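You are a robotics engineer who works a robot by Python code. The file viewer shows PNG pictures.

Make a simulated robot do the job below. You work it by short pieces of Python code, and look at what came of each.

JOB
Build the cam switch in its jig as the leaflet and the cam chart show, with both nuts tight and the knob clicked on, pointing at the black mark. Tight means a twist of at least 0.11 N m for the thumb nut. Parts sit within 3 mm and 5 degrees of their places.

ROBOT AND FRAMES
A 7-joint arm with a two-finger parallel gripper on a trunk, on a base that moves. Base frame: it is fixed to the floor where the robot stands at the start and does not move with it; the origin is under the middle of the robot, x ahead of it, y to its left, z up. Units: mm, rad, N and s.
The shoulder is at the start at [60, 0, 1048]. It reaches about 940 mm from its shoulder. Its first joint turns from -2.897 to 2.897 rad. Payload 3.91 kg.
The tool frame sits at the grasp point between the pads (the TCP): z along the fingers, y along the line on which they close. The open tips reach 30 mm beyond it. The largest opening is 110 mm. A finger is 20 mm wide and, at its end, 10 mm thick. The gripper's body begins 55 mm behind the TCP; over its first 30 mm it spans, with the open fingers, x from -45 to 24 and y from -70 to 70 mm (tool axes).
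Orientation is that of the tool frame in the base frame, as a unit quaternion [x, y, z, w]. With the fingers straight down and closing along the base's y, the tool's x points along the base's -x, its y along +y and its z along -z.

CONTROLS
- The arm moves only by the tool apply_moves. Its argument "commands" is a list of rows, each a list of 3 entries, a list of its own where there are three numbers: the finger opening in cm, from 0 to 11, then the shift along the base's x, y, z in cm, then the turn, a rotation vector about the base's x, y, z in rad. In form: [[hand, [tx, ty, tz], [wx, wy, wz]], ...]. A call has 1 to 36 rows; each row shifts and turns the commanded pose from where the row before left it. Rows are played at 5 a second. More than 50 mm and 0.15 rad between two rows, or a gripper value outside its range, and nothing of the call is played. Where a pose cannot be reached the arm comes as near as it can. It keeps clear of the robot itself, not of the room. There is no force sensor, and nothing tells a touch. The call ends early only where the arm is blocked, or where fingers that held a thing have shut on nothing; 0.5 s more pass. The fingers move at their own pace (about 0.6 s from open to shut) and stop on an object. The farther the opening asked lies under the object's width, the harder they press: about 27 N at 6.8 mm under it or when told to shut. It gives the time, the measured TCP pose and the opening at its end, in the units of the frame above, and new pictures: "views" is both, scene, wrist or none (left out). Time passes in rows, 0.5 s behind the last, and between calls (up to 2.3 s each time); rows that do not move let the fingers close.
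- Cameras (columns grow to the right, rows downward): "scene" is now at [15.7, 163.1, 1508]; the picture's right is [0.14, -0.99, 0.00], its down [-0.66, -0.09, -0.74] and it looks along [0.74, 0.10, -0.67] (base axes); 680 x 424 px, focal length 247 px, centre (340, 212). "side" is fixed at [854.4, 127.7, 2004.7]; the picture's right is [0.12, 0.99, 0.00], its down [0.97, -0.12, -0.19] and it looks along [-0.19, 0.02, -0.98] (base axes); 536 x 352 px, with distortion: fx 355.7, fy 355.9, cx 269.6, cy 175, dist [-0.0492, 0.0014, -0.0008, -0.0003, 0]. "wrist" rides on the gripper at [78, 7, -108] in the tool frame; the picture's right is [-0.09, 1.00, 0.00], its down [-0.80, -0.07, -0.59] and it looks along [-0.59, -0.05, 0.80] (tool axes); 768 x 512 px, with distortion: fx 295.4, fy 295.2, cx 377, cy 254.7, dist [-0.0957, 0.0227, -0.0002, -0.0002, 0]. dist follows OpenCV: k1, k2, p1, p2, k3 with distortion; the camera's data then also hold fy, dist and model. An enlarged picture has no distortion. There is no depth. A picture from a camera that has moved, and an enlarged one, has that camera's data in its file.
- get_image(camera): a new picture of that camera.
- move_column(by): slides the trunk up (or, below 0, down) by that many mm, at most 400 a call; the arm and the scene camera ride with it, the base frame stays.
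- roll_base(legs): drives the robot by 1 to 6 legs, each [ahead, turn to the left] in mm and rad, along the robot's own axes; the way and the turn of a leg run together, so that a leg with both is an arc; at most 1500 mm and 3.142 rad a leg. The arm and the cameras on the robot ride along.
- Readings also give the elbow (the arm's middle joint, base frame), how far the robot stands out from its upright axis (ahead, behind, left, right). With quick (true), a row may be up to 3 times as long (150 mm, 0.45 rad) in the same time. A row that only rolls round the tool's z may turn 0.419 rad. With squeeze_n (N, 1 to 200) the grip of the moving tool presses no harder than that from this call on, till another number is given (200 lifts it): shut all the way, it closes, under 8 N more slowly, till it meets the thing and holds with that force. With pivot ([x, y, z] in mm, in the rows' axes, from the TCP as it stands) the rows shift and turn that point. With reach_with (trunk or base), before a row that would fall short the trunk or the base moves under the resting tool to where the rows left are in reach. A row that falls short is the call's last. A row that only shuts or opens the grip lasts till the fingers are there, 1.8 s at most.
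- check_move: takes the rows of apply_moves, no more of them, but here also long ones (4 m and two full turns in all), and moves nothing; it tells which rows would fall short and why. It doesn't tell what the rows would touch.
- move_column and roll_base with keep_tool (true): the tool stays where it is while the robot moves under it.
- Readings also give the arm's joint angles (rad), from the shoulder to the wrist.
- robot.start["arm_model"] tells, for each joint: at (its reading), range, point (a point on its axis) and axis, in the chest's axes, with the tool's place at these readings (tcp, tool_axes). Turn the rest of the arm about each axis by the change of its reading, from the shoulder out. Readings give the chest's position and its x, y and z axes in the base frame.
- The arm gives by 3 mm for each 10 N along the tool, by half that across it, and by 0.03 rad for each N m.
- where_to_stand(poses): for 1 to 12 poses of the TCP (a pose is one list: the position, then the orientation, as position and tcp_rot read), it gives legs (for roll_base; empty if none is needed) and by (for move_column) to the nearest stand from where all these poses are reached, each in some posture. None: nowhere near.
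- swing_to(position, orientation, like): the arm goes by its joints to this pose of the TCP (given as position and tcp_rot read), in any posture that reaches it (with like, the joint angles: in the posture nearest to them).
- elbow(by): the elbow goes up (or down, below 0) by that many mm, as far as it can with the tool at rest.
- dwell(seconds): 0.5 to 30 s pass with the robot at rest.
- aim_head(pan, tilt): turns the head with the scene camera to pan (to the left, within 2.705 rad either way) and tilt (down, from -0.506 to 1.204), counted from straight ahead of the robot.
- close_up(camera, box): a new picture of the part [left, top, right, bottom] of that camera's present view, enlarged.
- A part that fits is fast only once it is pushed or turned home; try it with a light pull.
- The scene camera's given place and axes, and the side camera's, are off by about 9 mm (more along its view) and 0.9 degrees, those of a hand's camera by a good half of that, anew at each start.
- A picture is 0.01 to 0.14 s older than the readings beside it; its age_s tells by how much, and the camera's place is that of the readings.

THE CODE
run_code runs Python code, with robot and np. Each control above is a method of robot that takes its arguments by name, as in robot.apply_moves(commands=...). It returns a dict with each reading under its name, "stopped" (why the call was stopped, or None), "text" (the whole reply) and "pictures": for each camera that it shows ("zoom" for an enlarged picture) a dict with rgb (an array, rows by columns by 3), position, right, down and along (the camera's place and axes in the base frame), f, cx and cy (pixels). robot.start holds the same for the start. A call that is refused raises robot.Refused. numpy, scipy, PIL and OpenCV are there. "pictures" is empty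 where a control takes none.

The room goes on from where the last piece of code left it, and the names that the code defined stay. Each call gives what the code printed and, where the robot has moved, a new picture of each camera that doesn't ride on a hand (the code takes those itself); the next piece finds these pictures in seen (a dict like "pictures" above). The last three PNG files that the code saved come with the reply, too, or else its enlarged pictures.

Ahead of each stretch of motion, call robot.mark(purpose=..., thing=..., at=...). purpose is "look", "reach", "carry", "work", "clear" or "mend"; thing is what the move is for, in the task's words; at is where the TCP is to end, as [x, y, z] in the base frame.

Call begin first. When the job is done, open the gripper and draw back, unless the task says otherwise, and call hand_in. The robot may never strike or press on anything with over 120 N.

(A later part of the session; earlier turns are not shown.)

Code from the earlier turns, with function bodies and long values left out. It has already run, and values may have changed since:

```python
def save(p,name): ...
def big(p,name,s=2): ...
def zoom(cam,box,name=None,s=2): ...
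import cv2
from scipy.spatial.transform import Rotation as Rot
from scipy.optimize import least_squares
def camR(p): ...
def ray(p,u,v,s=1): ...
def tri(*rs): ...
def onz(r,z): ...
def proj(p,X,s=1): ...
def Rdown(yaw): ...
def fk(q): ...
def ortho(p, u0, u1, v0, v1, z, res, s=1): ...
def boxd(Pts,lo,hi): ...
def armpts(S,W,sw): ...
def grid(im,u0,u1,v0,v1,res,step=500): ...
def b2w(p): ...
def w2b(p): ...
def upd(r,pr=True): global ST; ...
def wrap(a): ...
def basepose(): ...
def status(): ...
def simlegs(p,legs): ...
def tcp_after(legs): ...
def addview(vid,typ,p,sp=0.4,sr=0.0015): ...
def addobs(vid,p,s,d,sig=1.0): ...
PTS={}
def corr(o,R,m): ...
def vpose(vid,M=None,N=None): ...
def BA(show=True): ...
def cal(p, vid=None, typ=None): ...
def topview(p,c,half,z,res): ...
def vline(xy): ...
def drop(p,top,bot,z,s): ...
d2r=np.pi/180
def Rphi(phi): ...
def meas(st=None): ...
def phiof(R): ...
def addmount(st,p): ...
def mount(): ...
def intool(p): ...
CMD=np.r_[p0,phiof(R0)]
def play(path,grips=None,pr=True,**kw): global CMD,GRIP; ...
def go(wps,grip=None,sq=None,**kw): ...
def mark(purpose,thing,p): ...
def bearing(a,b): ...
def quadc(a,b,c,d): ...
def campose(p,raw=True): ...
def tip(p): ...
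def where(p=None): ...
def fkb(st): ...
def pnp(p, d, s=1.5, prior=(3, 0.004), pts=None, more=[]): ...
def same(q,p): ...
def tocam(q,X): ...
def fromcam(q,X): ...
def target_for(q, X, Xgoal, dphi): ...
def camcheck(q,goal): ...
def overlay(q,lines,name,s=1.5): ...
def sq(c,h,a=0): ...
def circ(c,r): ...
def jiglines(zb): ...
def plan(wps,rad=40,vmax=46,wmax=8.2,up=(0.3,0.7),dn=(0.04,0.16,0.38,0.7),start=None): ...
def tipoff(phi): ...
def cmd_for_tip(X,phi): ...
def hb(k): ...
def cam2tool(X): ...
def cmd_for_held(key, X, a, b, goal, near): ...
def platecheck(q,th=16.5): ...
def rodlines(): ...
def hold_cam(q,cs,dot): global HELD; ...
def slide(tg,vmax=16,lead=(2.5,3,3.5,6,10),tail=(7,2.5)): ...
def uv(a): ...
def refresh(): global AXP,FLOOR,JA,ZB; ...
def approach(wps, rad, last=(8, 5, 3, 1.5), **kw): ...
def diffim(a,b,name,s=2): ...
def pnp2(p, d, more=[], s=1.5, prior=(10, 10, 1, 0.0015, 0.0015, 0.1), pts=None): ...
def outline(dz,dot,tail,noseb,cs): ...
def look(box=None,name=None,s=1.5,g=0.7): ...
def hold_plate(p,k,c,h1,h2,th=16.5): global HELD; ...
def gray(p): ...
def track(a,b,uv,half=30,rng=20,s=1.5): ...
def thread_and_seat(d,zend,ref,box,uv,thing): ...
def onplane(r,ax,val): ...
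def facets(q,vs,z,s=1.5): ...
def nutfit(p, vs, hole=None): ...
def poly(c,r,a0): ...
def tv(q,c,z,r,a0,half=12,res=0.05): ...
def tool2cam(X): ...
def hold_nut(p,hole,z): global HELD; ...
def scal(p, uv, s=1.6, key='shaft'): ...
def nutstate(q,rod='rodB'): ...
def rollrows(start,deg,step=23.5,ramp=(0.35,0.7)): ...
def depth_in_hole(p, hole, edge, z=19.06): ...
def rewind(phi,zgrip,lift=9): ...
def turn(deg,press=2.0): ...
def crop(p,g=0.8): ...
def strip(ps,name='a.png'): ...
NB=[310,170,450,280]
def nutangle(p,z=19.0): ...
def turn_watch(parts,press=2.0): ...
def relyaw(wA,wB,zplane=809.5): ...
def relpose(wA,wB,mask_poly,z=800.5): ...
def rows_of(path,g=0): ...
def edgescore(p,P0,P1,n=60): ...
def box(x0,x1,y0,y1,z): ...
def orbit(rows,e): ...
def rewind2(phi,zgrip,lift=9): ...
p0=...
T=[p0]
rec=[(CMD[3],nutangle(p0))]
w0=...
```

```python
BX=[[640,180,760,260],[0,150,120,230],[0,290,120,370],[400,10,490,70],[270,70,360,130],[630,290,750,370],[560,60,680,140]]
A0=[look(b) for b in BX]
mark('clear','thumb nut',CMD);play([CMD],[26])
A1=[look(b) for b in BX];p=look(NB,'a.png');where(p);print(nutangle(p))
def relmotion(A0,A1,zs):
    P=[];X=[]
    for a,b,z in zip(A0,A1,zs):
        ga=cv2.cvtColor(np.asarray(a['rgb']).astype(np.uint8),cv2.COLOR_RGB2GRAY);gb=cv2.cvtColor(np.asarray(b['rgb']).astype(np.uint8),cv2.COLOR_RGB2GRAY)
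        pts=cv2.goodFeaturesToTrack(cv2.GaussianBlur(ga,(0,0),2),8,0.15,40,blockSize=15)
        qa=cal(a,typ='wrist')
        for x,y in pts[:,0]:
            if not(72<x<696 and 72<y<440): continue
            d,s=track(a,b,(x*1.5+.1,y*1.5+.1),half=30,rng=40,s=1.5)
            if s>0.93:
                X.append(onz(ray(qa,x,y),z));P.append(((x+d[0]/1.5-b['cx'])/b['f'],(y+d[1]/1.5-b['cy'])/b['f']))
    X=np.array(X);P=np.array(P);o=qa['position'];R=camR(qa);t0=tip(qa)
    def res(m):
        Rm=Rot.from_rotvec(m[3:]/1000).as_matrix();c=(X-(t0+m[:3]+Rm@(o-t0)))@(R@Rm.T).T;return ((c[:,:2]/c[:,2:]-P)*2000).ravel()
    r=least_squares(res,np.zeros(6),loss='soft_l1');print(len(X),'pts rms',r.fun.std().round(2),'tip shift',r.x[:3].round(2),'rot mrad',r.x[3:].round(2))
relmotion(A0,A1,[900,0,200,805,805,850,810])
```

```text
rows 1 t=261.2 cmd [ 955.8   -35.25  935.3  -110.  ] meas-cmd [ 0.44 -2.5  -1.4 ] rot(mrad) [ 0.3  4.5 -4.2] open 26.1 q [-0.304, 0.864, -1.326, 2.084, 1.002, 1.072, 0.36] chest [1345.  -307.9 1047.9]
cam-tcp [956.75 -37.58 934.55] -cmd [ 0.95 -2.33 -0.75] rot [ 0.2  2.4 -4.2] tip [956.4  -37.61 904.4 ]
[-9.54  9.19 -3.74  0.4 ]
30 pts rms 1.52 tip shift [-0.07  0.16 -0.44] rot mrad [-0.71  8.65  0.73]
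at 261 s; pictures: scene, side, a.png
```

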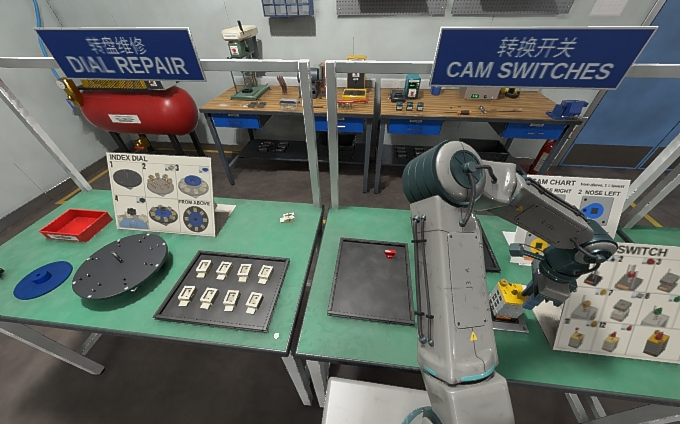

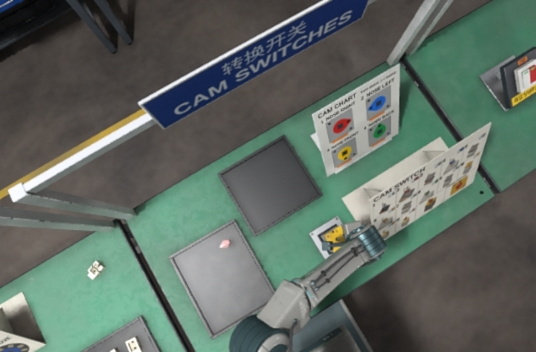

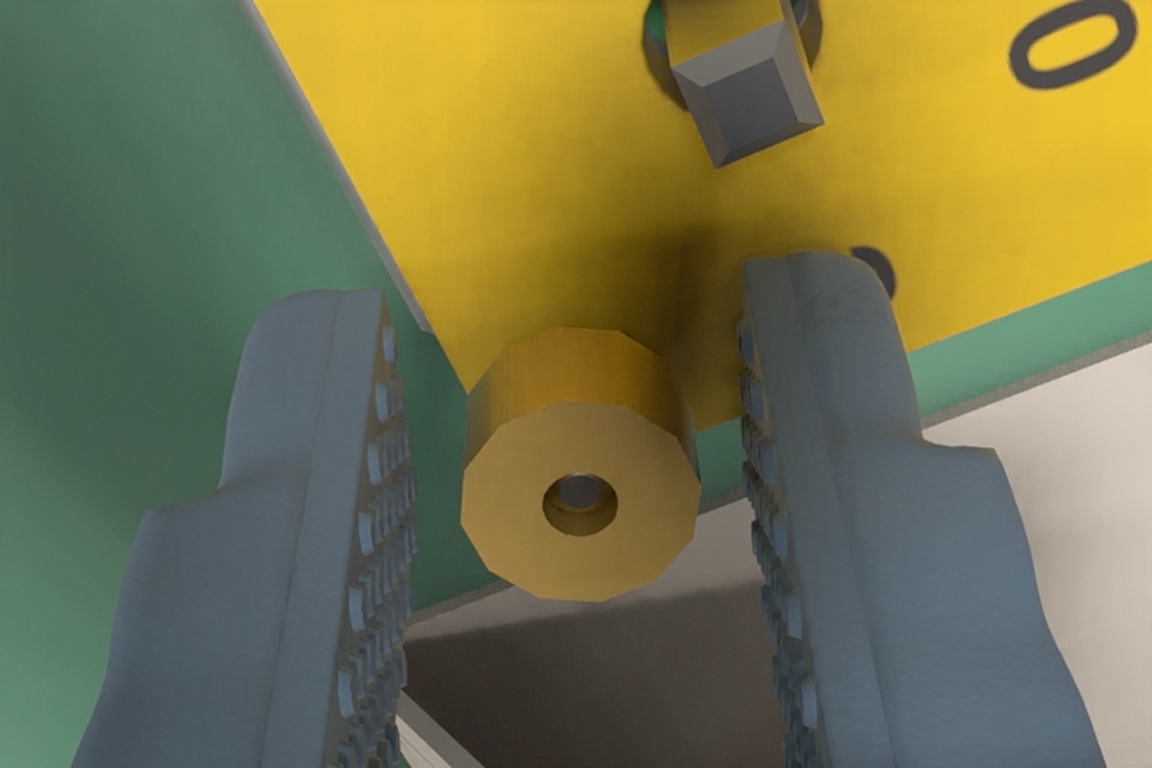

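```python
ks=zoom('scene',[376,242,404,266],'a.png',1.6);kd=zoom('side',[212,232,238,256],'b.png',2)
QS,QD=cal(ks,'C'),cal(kd,'D')
for k in('kn1','kn2','kn3','kn4'): print(k,proj(QS,PTS[k],1.6).round(1),proj(QD,PTS[k],2).round(1))
zoom('side',[395,150,475,215],'c.png',2);None
```

```text
kn1 [[422.1 258.7]] [[390.4 438.8]]
kn2 [[549.4 266.3]] [[521.6 353.7]]
kn3 [[676.6 241.3]] [[628.3 222.7]]
kn4 [[681.9 310. ]] [[682.7 315.2]]
at 261 s; pictures: a.png, b.png, c.png
```

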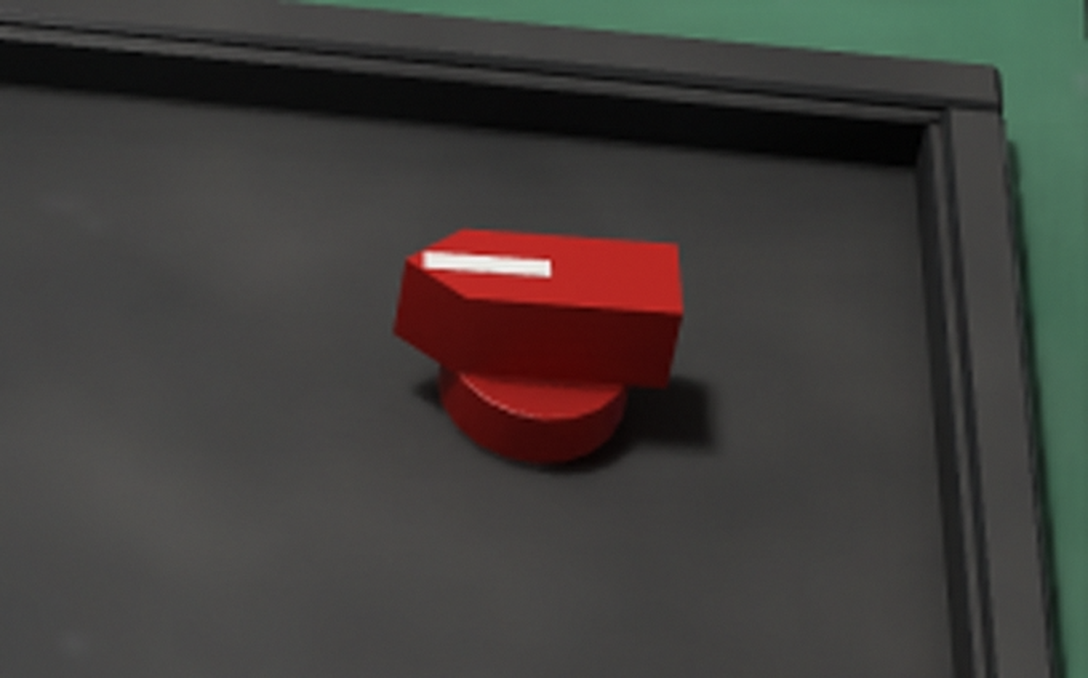

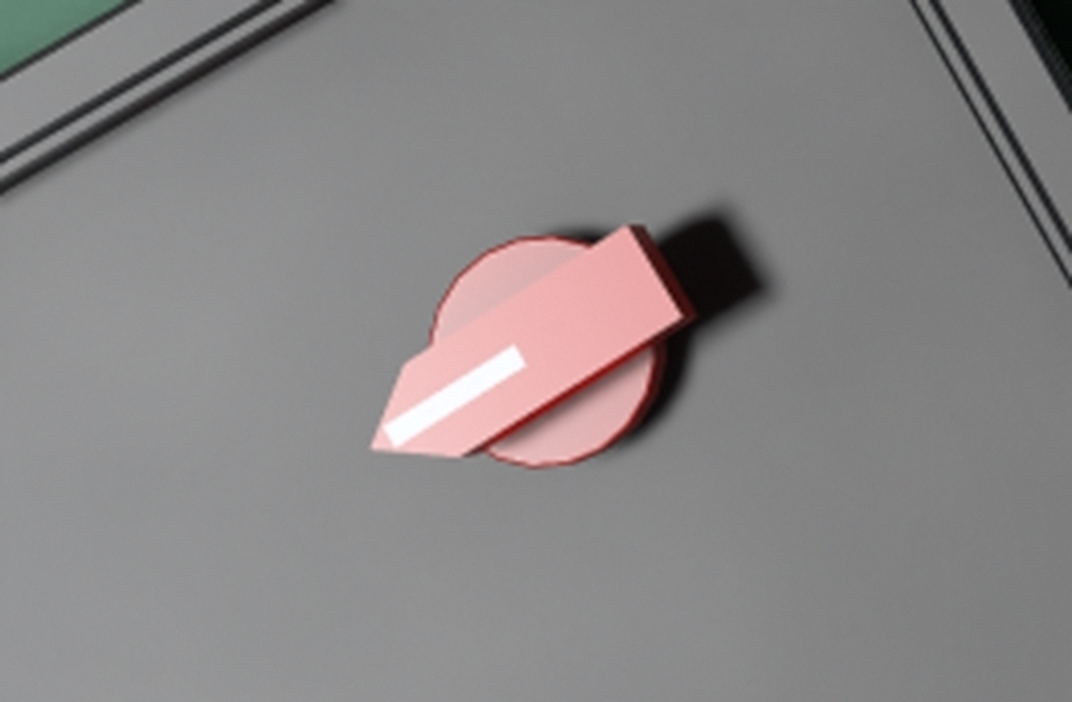

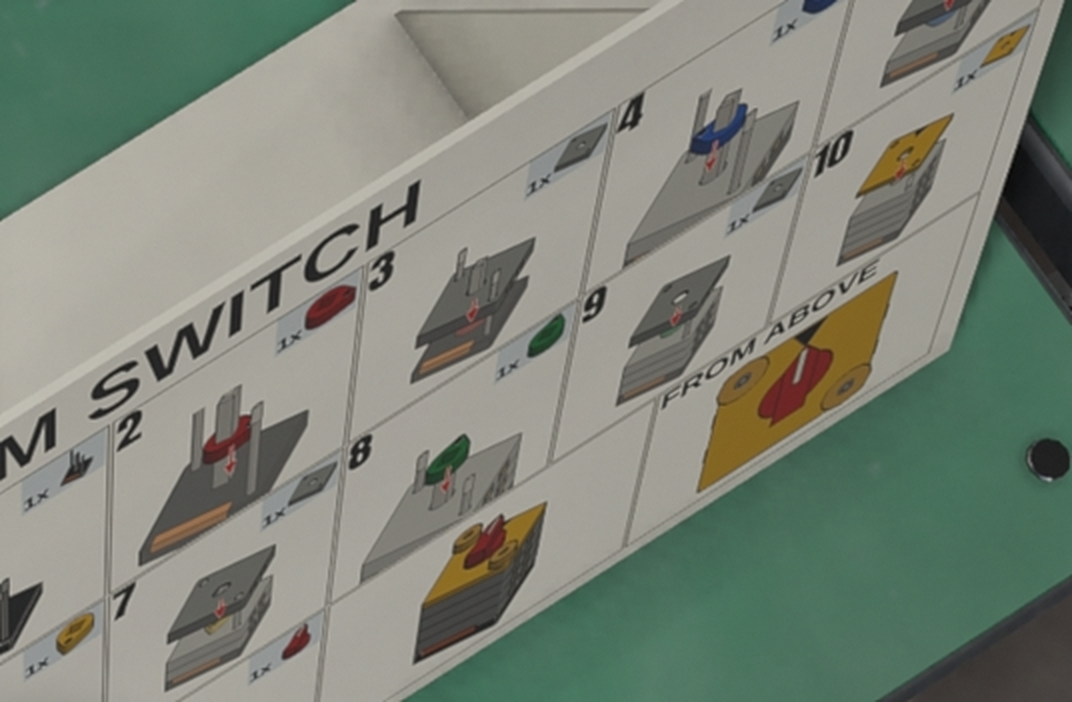

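```python
obsS=dict(tip=(407,260),shB=(464,229),shF=(468,296),tB=(678,244),tF=(683,313),s1=(423,260),s2=(551,268.5),tipL=(394,333),tFL=(668,388))
obsD=dict(tip=(370,447),shB=(405,364),shF=(462,457),tB=(628,224),tF=(684,317),s1=(390,437),s2=(520.5,355))
def kmodel(m):
    cu,cv,ang,zt,tip_,sh,tail,s1,s2,w,zd,R=m;a=np.array([np.cos(ang*d2r),np.sin(ang*d2r),0]);b=np.array([-a[1],a[0],0]);c=np.array([cu,cv,zt]);dz=np.array([0,0,zd-zt])
    return dict(tip=c+tip_*a,shB=c+sh*a-w*b,shF=c+sh*a+w*b,tB=c-tail*a-w*b,tF=c-tail*a+w*b,s1=c+s1*a,s2=c+s2*a,tipL=c+tip_*a+dz,tFL=c-tail*a+w*b+dz,c=c,cd=c+dz)
def res(m):
    M=kmodel(m[:12]);r=[]
    for k,v in obsS.items(): r+=list(proj(QS,M[k],1.6)[0]-v)
    for k,v in obsD.items(): r+=list(proj(QD,M[k],2)[0]-v)
    for uv in((540,235),(429,338),(462,268),(540,469),(487,454)): r.append(9*(np.linalg.norm((onz(ray(QD,*uv,2),m[10]-0.3)-M['c'])[:2])-m[11]))
    for uv in((548,420),(490,405),(610,402)): r.append(6*(np.linalg.norm((onz(ray(QS,*uv,1.6),m[10])-M['c'])[:2])-m[11]+0.1))
    for uv in((540,464),(442,398),(600,446)): r.append(6*(np.linalg.norm((onz(ray(QS,*uv,1.6),m[12])-M['c'])[:2])-m[11]+0.1))
    return r
r=least_squares(res,[762,-365.7,-89,827.3,22,14,15,19.5,2.5,6,811.3,13,801.3]);KM=r.x;print(KM.round(2),np.abs(r.fun).max().round(1))
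OFF=np.array([1.2,-1.0,-2.2]);tg=cmd_for_tip([KM[0],KM[1],KM[10]+2.4],KM[2]+0.35);print(tg)
top=CMD+[0,0,55,0]
path=approach([top,tg+[12,25,90,-2],tg+[0,0,45,0],tg],rad=[25,50,20],last=(8,4,1.5));print(path.round(1))
print(robot.check_move(commands=rows_of(path,3))['text'])
```

```text
[ 762.04 -367.68  -89.43  827.16   19.93   11.95   17.14   17.65    0.51    6.05  810.87   13.2   801.37] 3.1
[ 761.088 -366.556  845.618  -89.08 ]
[[ 955.8  -35.2  948.9 -110. ]
 [ 954.   -38.3  980.1 -109.8]
 [ 932.   -75.1  983.2 -107.5]
 [ 909.  -113.7  976.3 -105.2]
 [ 886.  -152.3  969.4 -102.8]
 [ 863.  -190.8  962.5 -100.4]
 [ 840.  -229.4  955.6  -98. ]
 [ 817.  -268.   948.8  -95.6]
 [ 794.  -306.5  941.7  -93.2]
 [ 772.9 -343.1  925.9  -90.9]
 [ 763.2 -362.1  897.   -89.4]
 [ 761.1 -366.6  872.7  -89.1]
 [ 761.1 -366.6  859.1  -89.1]
 [ 761.1 -366.6  851.1  -89.1]
 [ 761.1 -366.6  847.1  -89.1]
 [ 761.1 -366.6  845.6  -89.1]]
every row is in reach
at 261 s; pictures: scene, side
```

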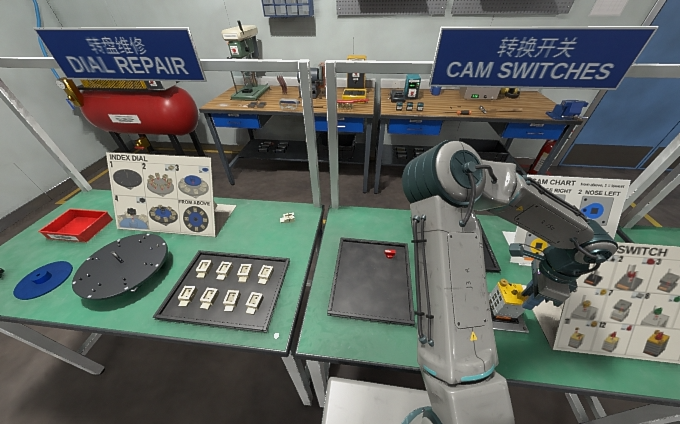

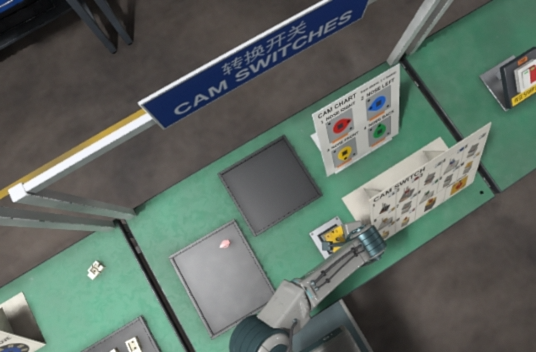

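```python
mark('reach','knob',tg);play(path,28)
pk0=look(NB,'a.png');where(pk0)
zs=zoom('scene',[480,272,540,332],'b.png',1.6);sd3=zoom('side',[305,215,365,265],'c.png',2)
```

```text
rows 16 t=265.0 cmd [ 761.09 -366.56  845.62  -89.08] meas-cmd [ 3.7  -3.23 -1.62] rot(mrad) [-3.3 -2.2 -9.8] open 28.7 q [-0.867, 1.126, -1.124, 1.754, 1.162, 1.094, 0.862] chest [1344.6 -306.7 1047.7]
cam-tcp [ 763.19 -369.31  844.4 ] -cmd [ 2.1  -2.76 -1.21] rot [ -1.7  -2.6 -10.3] tip [ 763.02 -369.48  814.25]
at 265 s; pictures: scene, side, a.png, b.png, c.png
```

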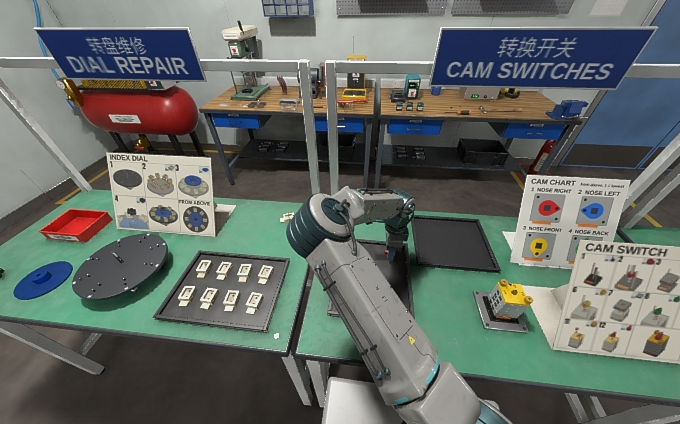

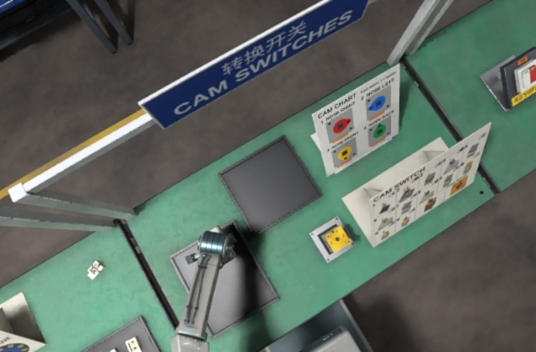

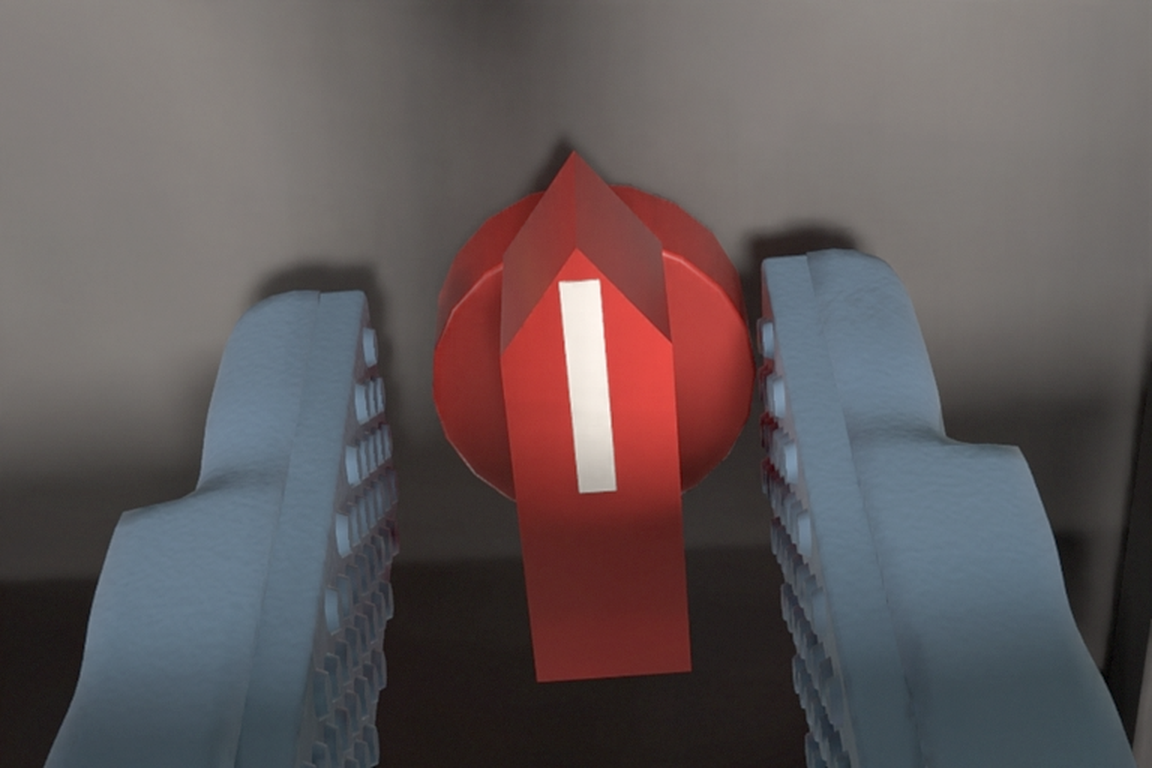

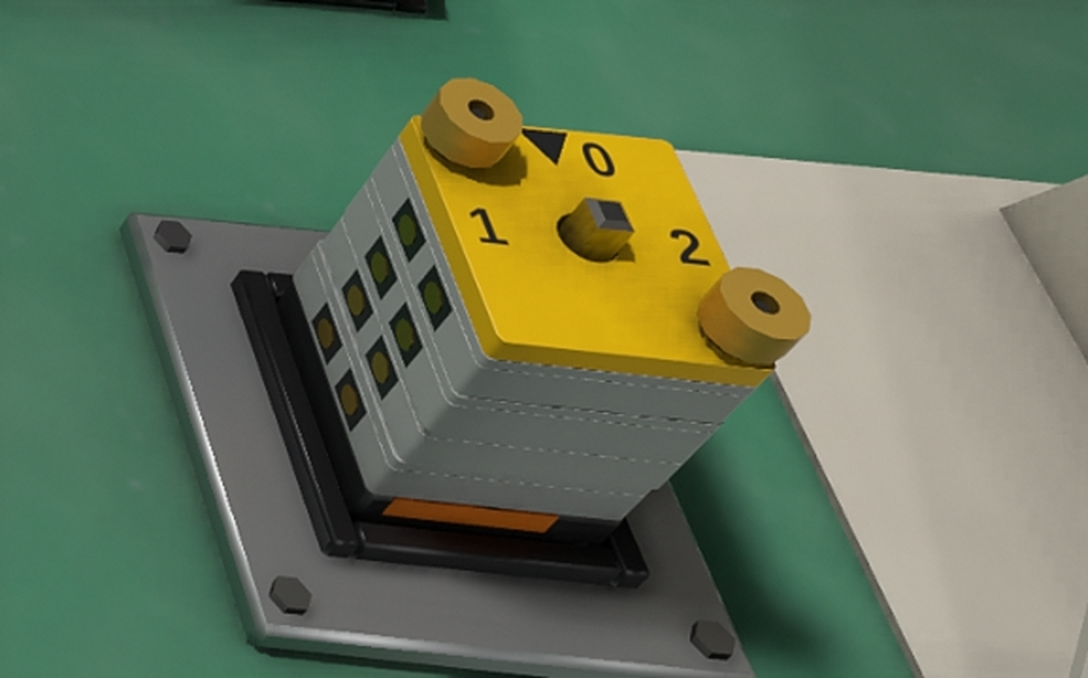

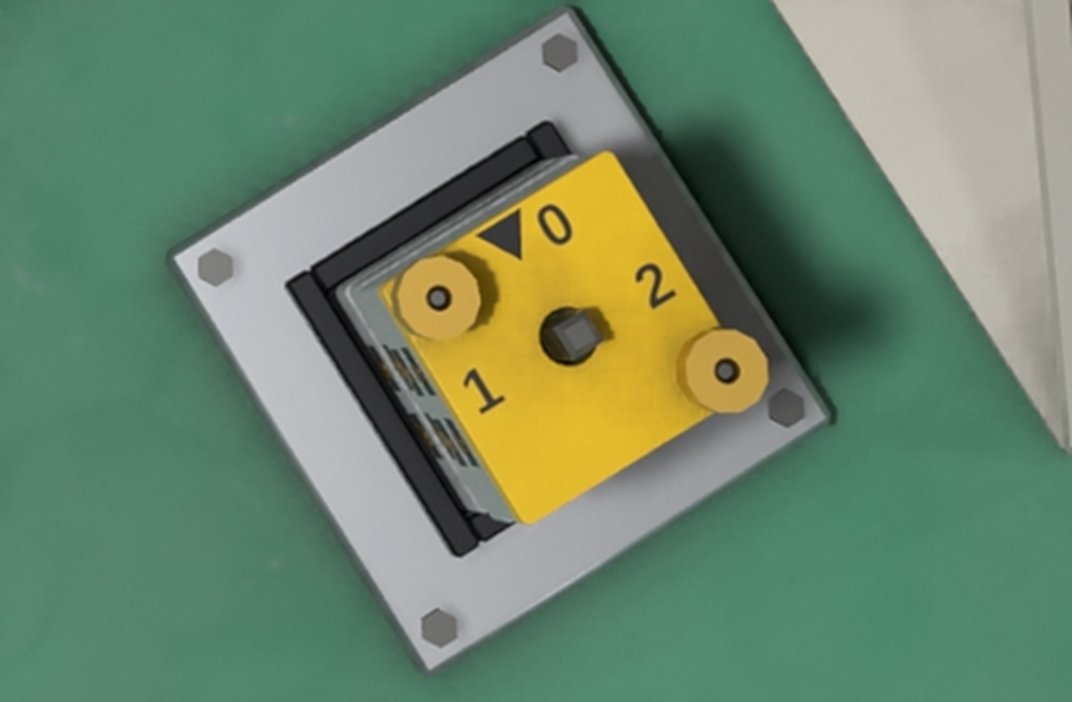

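```python
QS,QD=cal(zs,'C'),cal(sd3,'D')
def recentre(Q,d,s):
    e=np.mean([np.array(v)-proj(Q,PTS[k],s)[0] for k,v in d.items()],0);Q['cx']+=e[0]/s;Q['cy']+=e[1]/s;print('recentre',e.round(1),[ (np.array(v)-proj(Q,PTS[k],s)[0]).round(1) for k,v in d.items()])
recentre(QS,dict(boltBL=(173.5,235),boltFL=(290.5,593.5),boltFR=(714,638)),1.6);recentre(QD,dict(boltBL=(215.5,267.5),boltFL=(439.5,628),boltFR=(786,409),boltBR=(560,53)),2)
for n,a,b in(('nutB',(481,110),(438.5,298)),('nutF',(765.5,303),(727,370.5)),('shaft',(611,211.5),(577,335))): print(n,tri(ray(QS,*a,1.6),ray(QD,*b,2)))
KP=dict(tip=(20,0,0),shL=(12,-6,0),shR=(12,6,0),tL=(-17,-6,0),tR=(-17,6,0),tipL=(20,0,16),shLL=(12,-6,16),shRL=(12,6,16))
def knobfit(p,d,disc=(),tilt=0.02):
    q=intool(p)
    def f(m):
        R=Rot.from_rotvec(m[3:]).as_matrix();r=[]
        for k,v in d.items(): r+=list(proj(q,m[:3]+R@np.array(KP[k]),1.5)[0]-v)
        return np.r_[r,m[3:5]/tilt]
    r=least_squares(f,[0,0,17,0,0,0]);print('knob top centre in tool',r.x[:3].round(2),'rot deg',np.degrees(r.x[3:]).round(2),'res',r.fun.round(1));return r.x
m=knobfit(pk0,dict(tip=(577,248),shL=(501,353),shR=(672,344),tL=(537,682),tR=(691,671),tipL=(574,151),shLL=(505,248),shRL=(661,240)))
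def knoblines(m):
    R=Rot.from_rotvec(m[3:]).as_matrix();t=np.linspace(0,2*np.pi,49)
    return [([m[:3]+R@np.array([13*np.cos(a),13*np.sin(a),z]) for a in t],(0,255,0)) for z in(16,26)]+[([m[:3]+R@np.array([a,b,26]) for a,b in((4,4),(4,-4),(-4,-4),(-4,4),(4,4))],(0,255,255))]
overlay(intool(pk0),knoblines(m),'a.png')
```

```text
recentre [-0.1  2.3] [array([0.3, 0.1]), array([-0.3, -0.3]), array([0. , 0.2])]
recentre [-0.1  0.1] [array([ 0.5, -0.4]), array([ 0.5, -0.8]), array([-0.4,  1.1]), array([-0.6,  0.1])]
nutB (array([910.551, -78.887, 916.166]), [0.1, 0.1])
nutF (array([955.972, -34.136, 916.077]), [0.0, 0.0])
shaft (array([933.189, -56.947, 912.678]), [0.2, 0.2])
knob top centre in tool [-0.85  1.92 15.88] rot deg [-0.23  0.14 -0.05] res [ 0.3 -2.1 -0.8  3.3  0.2 -0.4 -0.3 -1.4 -0.7 -0.6  0.9 -3.1 -0.6  4.2  0.9  0.2 -0.2  0.1]
at 265 s; pictures: a.png
```

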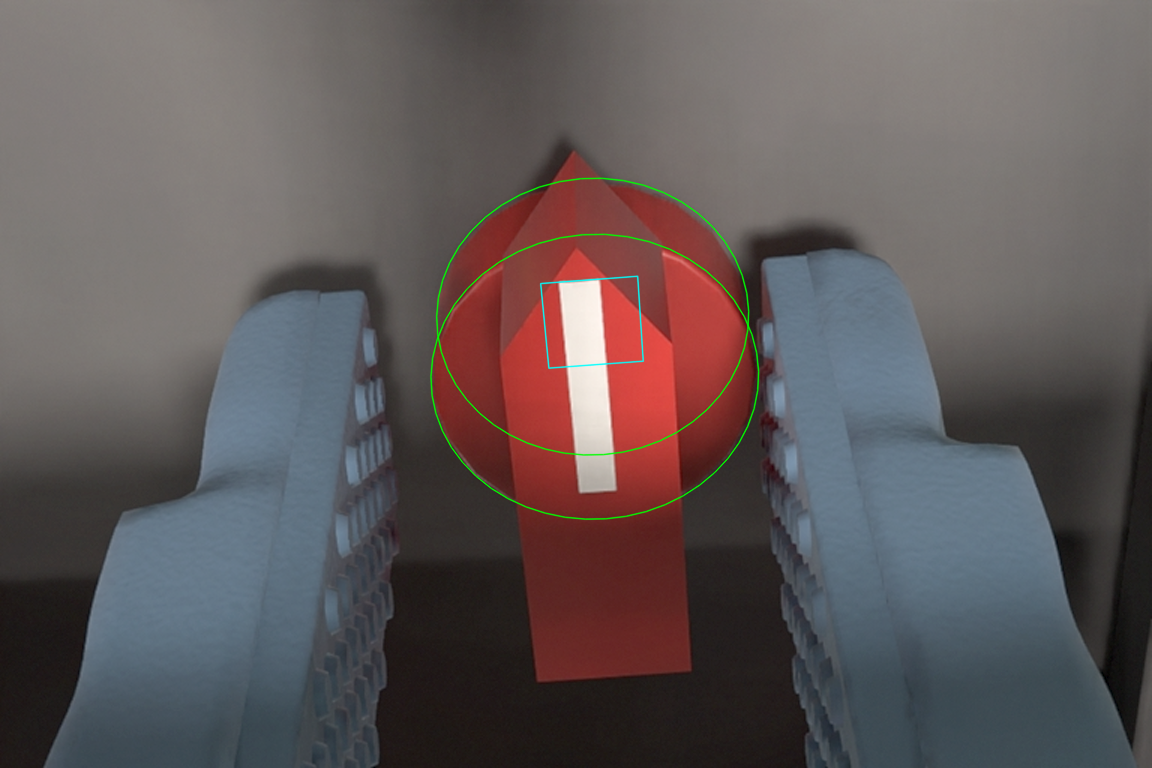

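```python
tg=CMD+[-1.5,1.0,-0.4,0];mark('reach','knob',tg);play([tg,tg],[21,0])
pk1=look(NB,'a.png');where(pk1)
sd4=zoom('side',[328,229,346,247],'b.png',2)
```

```text
rows 2 t=265.7 cmd [ 759.59 -365.56  845.22  -89.08] meas-cmd [ 2.26 -2.24 -0.62] rot(mrad) [-3.3 -2.2 -9.8] open 10.8 q [-0.86, 1.127, -1.122, 1.745, 1.162, 1.096, 0.864] chest [1344.8 -306.8 1047.7]
cam-tcp [ 761.47 -366.97  844.23] -cmd [ 1.88 -1.41 -0.99] rot [ -1.3  -1.5 -11.5] tip [ 761.26 -367.13  814.08]
at 266 s; pictures: scene, side, a.png, b.png
```

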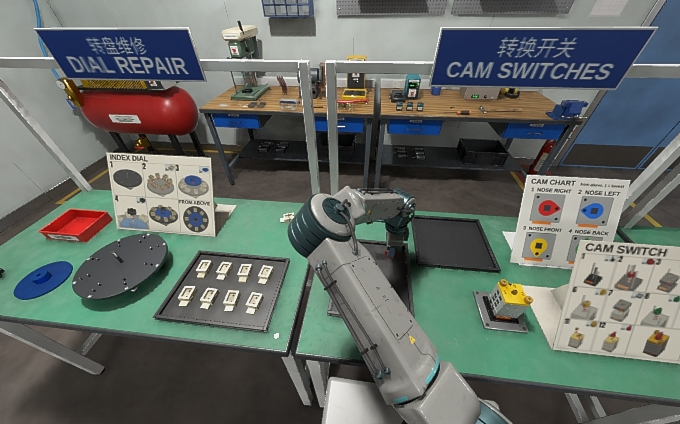

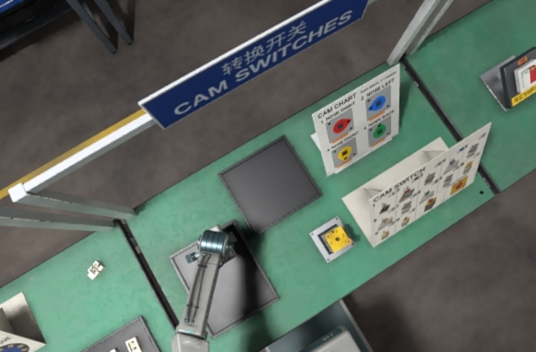

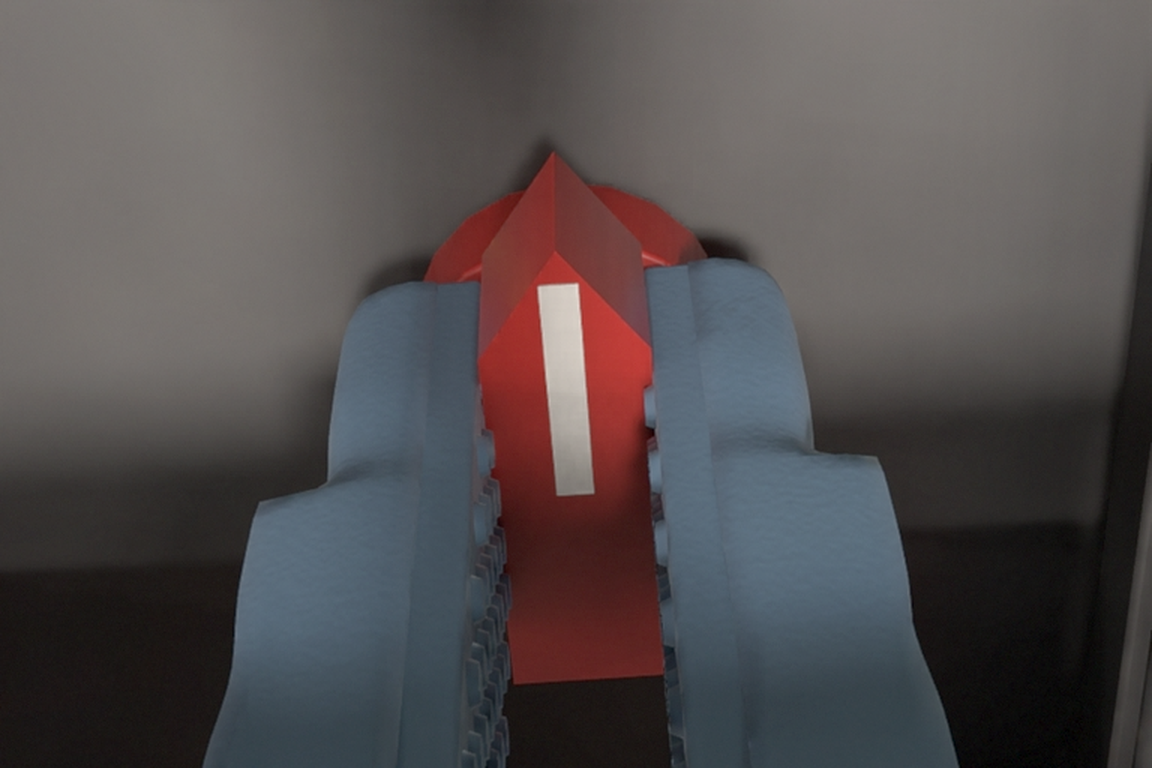

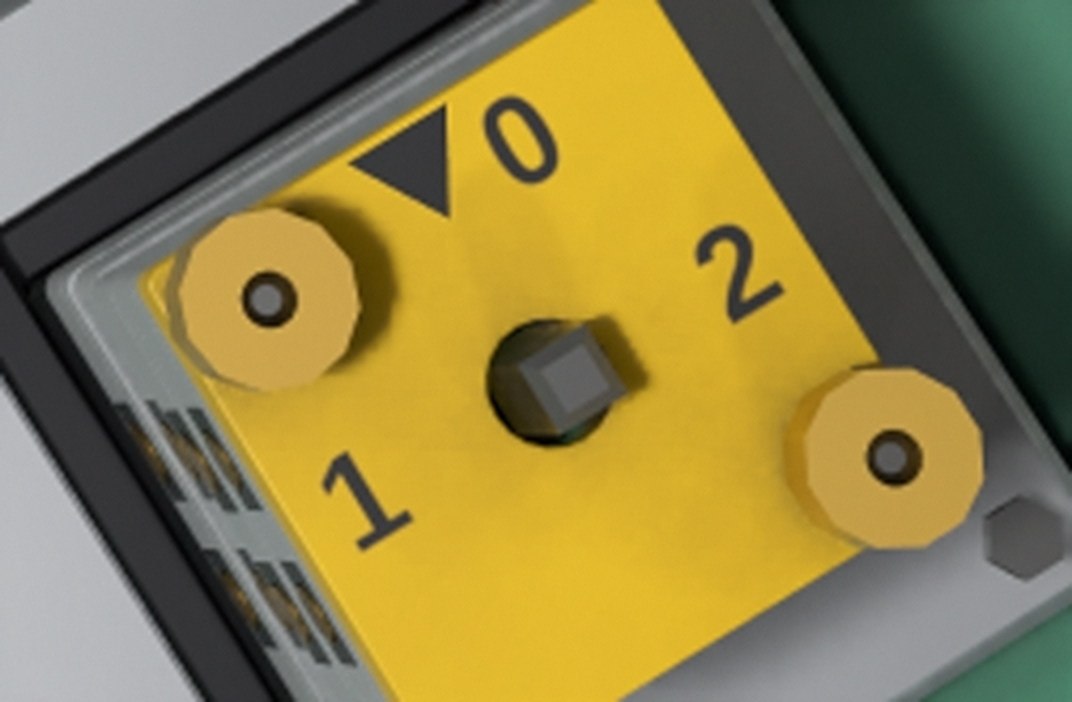

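```python
PTS['shaft']=np.array([933.2,-56.95,912.8]);PTS['rodB']=np.array([910.55,-78.9,914.2]);PTS['rodF']=np.array([955.97,-34.14,914.2])
PTS['nutB']=np.array([910.55,-78.9,916.15]);PTS['nutF']=np.array([955.97,-34.14,916.1])
Q4=cal(sd4,'D');PTS['triT']=onz(ray(Q4,450,218,2),901);PTS['triL']=onz(ray(Q4,349,163,2),901);PTS['triR']=onz(ray(Q4,446,102,2),901)
print([PTS[k].round(2) for k in('triT','triL','triR')],'mark bearing',bearing(PTS['shaft'],(PTS['triL']+PTS['triR'])/2))
def sqang(q,c,z):
    P=np.array([onz(ray(q,*x,1.5),z) for x in c]);d=np.roll(P,-1,0)-P;a=(np.degrees(np.arctan2(d[:,1],d[:,0]))+45)%90-45;return a.round(1),a.mean().round(2),np.linalg.norm(d,axis=1).round(2)
print(sqang(cal(T[2],typ='wrist'),[(835,124),(955,122),(946,228),(833,231)],911.4),sqang(cal(p,typ='wrist'),[(671,67),(784,20),(824,123),(719,168)],911.4))
KP.update(shL=(12.3,-6,0),shR=(12.3,6,0),shLL=(12.3,-6,16),shRL=(12.3,6,16),s1=(17.7,0,-0.2),s2=(0.7,0,-0.2))
m=knobfit(pk1,dict(tip=(555,251),shL=(480,357),shR=(651,348),tL=(514,685),tR=(666,674),tipL=(554,151),shLL=(484,250),shRL=(640,242)))
c=m[:3];o=intool(pk1)['position'];c=o+(c-o)*(16.6-o[2])/(c[2]-o[2]);print(c)
R=Rot.from_rotvec([0,0,m[5]]).as_matrix()
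HELD=dict(c=tool2cam(c),b=tool2cam(c+[0,0,26]),d=tool2cam(c+R@[10,0,0]))
OFF=np.array([1.0,-0.3,-2.0]);tg=cmd_for_held('b',PTS['shaft']+[0,0,4],'c','d',179.5,-180)+[0,0,0,0.35];print(tg)
path=approach([CMD+[0,0,75,-3],tg+[-25,-70,42,6],tg+[0,0,42,0],tg],rad=[35,30,25],wmax=8.5);print(path.round(1))
print(robot.check_move(commands=rows_of(path,0))['text'])
```

```text
[array([914.36, -56.66, 901.  ]), array([904.4 , -62.38, 901.  ]), array([904.41, -50.61, 901.  ])] mark bearing 179.09271083653985
(array([-2. , -0.9, -1.4,  0.7]), np.float64(-0.91), array([8.3 , 8.03, 8.07, 8.13])) (array([-1.4, -1. ,  0.1,  1.2]), np.float64(-0.28), array([8.09, 7.95, 7.79, 8.15]))
knob top centre in tool [-0.95  0.27 15.59] rot deg [0.08 0.61 0.62] res [ 1.5  0.9 -1.8  0.5 -0.3 -1.9 -0.8 -1.1  0.8  0.7  0.7  0.6 -1.   1.5  1.  -1.2  0.1  0.5]
[-1.607  0.231 16.6  ]
[ 930.594  -56.885  961.4   -179.531]
[[ 759.6 -365.6  858.1  -89.6]
 [ 759.6 -365.5  888.   -90.8]
 [ 768.5 -350.9  922.5  -97. ]
 [ 782.5 -328.1  933.3 -104.9]
 [ 796.7 -304.9  941.3 -112.8]
 [ 810.8 -281.8  949.4 -120.7]
 [ 825.  -258.6  957.5 -128.6]
 [ 839.2 -235.4  965.6 -136.5]
 [ 853.4 -212.2  973.6 -144.4]
 [ 867.5 -189.1  981.7 -152.3]
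 [ 881.7 -165.9  989.8 -160.2]
 [ 896.1 -141.9  997.8 -168.1]
 [ 912.9 -106.2 1003.2 -175.2]
 [ 924.5  -74.  1003.1 -178.1]
 [ 930.6  -56.9  991.7 -179.5]
 [ 930.6  -56.9  978.9 -179.5]
 [ 930.6  -56.9  970.9 -179.5]
 [ 930.6  -56.9  965.9 -179.5]
 [ 930.6  -56.9  962.9 -179.5]
 [ 930.6  -56.9  961.4 -179.5]]
every row is in reach
at 266 s; pictures: scene, side
```

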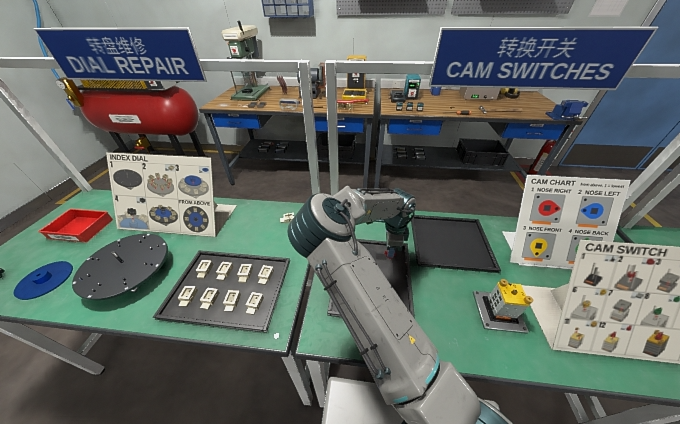

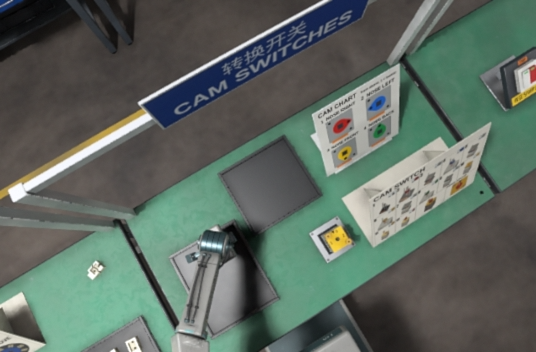

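```python
mark('carry','knob',tg-[0,0,14,0]);play(path)
pk2=look(NB,'a.png');where(pk2)
pw=look([250,110,520,300],'b.png');zs=zoom('scene',[484,266,544,326],'c.png',1.6)
```

```text
rows 20 t=270.0 cmd [ 930.59  -56.88  961.4  -179.53] meas-cmd [ 2.3  -1.49 -1.9 ] rot(mrad) [-0.4 -2.  -9.2] open 10.8 q [-0.421, 1.019, -1.515, 2.04, 1.087, 1.288, 1.587] chest [1345.5 -308.6 1047.1]
cam-tcp [931.12 -57.46 959.52] -cmd [ 0.53 -0.57 -1.88] rot [ 1.4  1.2 -4.7] tip [930.96 -57.17 929.37]
at 270 s; pictures: scene, side, a.png, b.png, c.png
```

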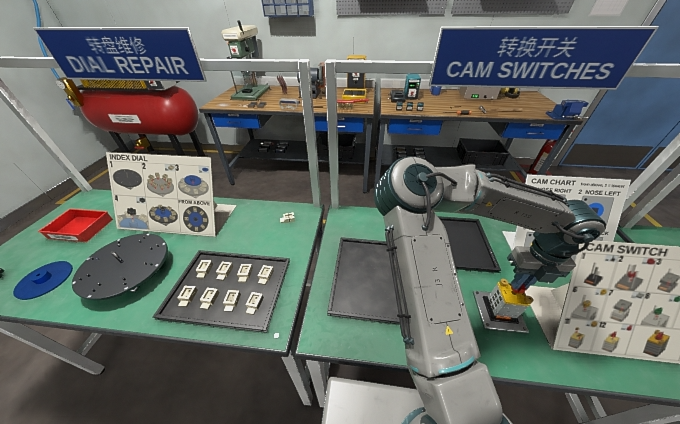

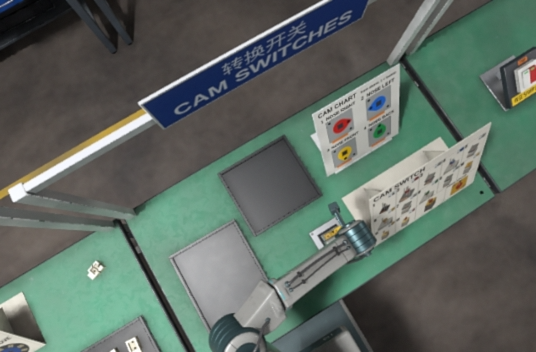

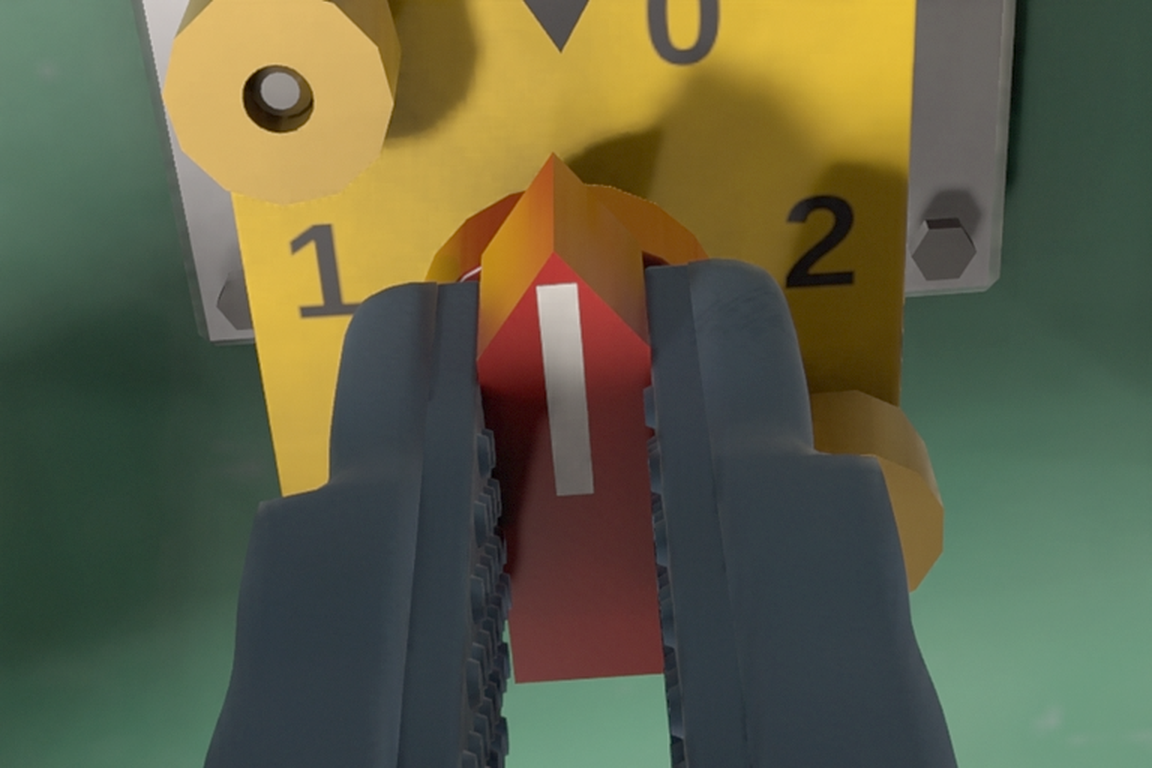

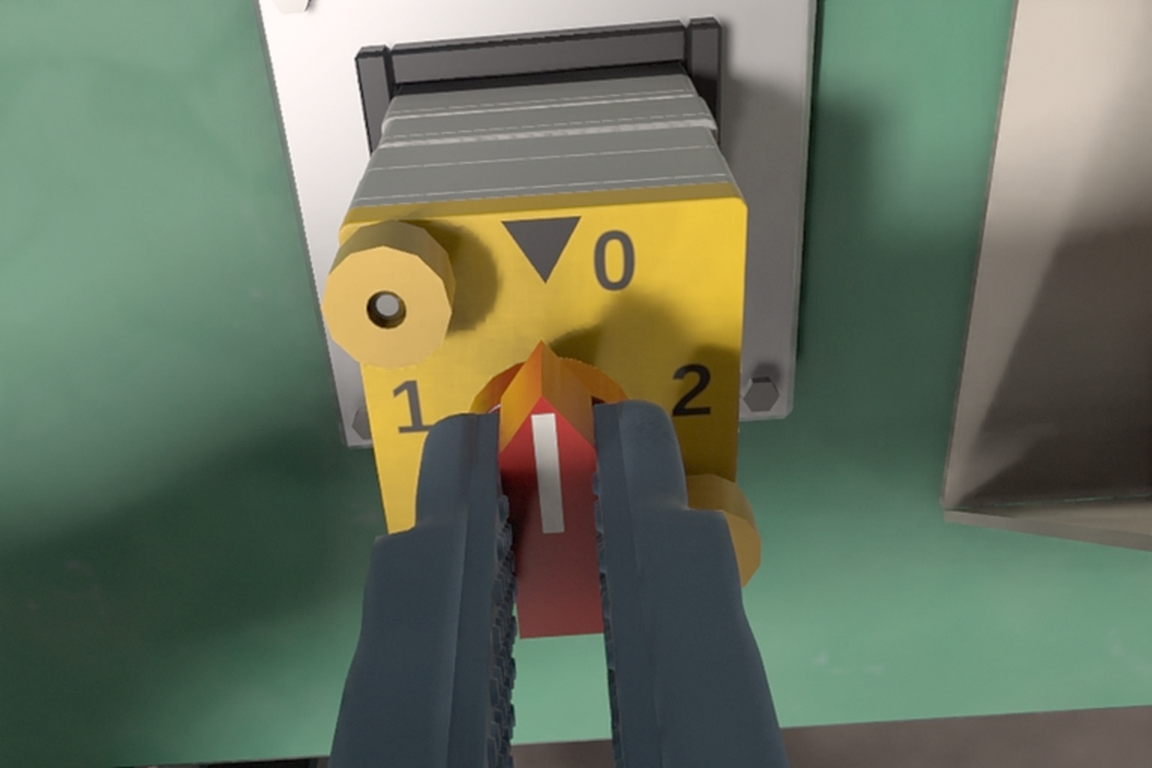

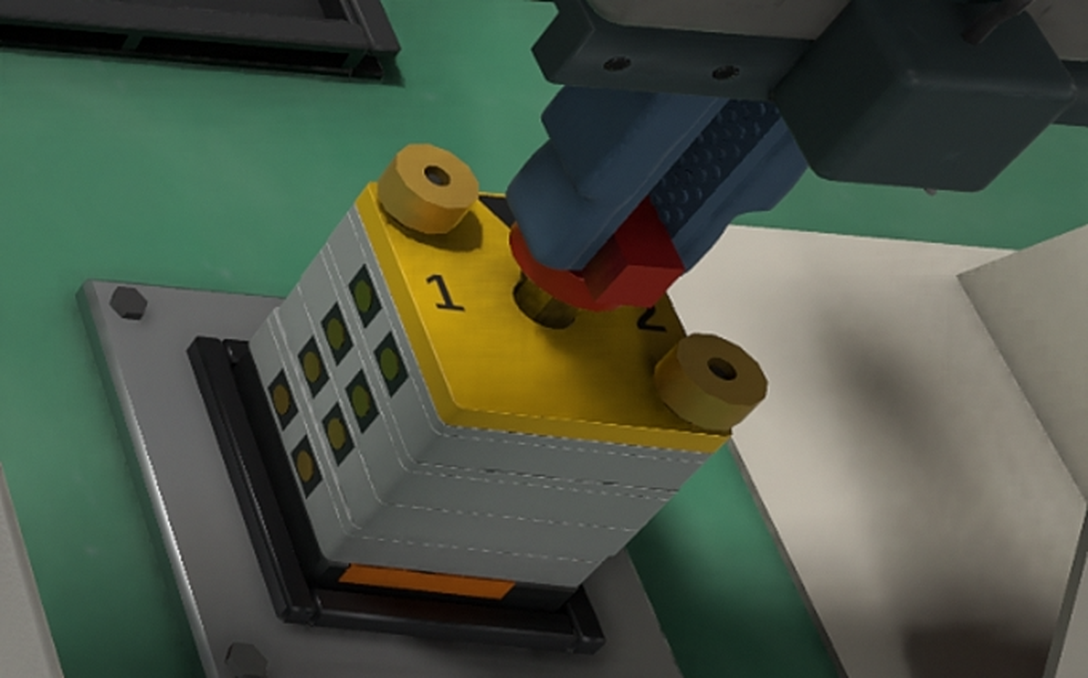

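```python
q=pnp(pk2,dict(nutB=(278.5,99),rodB=(280,91),triT=(561,54),boltFR=(944.5,252)),more=[(pw,dict(triL=(500,222),triR=(582,216.5)))],prior=(1.5,0.002))
def knobstate(q):
    b=fromcam(q,HELD['b']);print('hole-shaft',(b-PTS['shaft']).round(2),'bearing',round(bearing(fromcam(q,HELD['c']),fromcam(q,HELD['d'])),2),'off',(tip(q)-CMD[:3]-tipoff(CMD[3])).round(2))
knobstate(q)
zk=zoom('scene',[498,274,534,308],'a.png',1.6);Q=cal(zk,'C')
Q0=cal(zs,'C');recentre(Q0,dict(nutB=(436,175.5),nutF=(722,369)),1.6)
Q['cx']+=(Q0['cx']-zs['cx'])*zk['f']/zs['f'];Q['cy']+=(Q0['cy']-zs['cy'])*zk['f']/zs['f']
def knobworld(c,ang):
    a=np.array([np.cos(ang*d2r),np.sin(ang*d2r),0]);b=np.array([-a[1],a[0],0]);o=[(20,0),(12.3,6),(-17,6),(-17,-6),(12.3,-6),(20,0)]
    return [([c+x*a+y*b-[0,0,z] for x,y in o],(0,255,255)) for z in(0,16)]+[(circ(c-[0,0,z],13),(0,255,0)) for z in(16,26)]
overlay(Q,knobworld(fromcam(q,HELD['c']),179.6),'b.png',1.6)
print('tail corners',tri(ray(Q0,626,263,1.6),ray(q,514,684,1.5)),tri(ray(Q0,683,268,1.6),ray(q,668,674,1.5)),'model top',fromcam(q,HELD['c']))
```

```text
pnp corr [ 0.22 -0.5  -0.54 -1.07 -2.72  0.48] res 1.5
hole-shaft [-1.1  -0.4   4.35] bearing 179.47 off [-0.1  -0.69 -1.65]
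recentre [1.4 0.4] [array([-0.5, -0.2]), array([0.5, 0.2])]
tail corners (array([948.807, -63.584, 943.323]), [0.2, 0.2]) (array([948.781, -51.551, 943.319]), [0.2, 0.2]) model top [932.104 -57.335 943.145]
at 270 s; pictures: a.png, b.png
```

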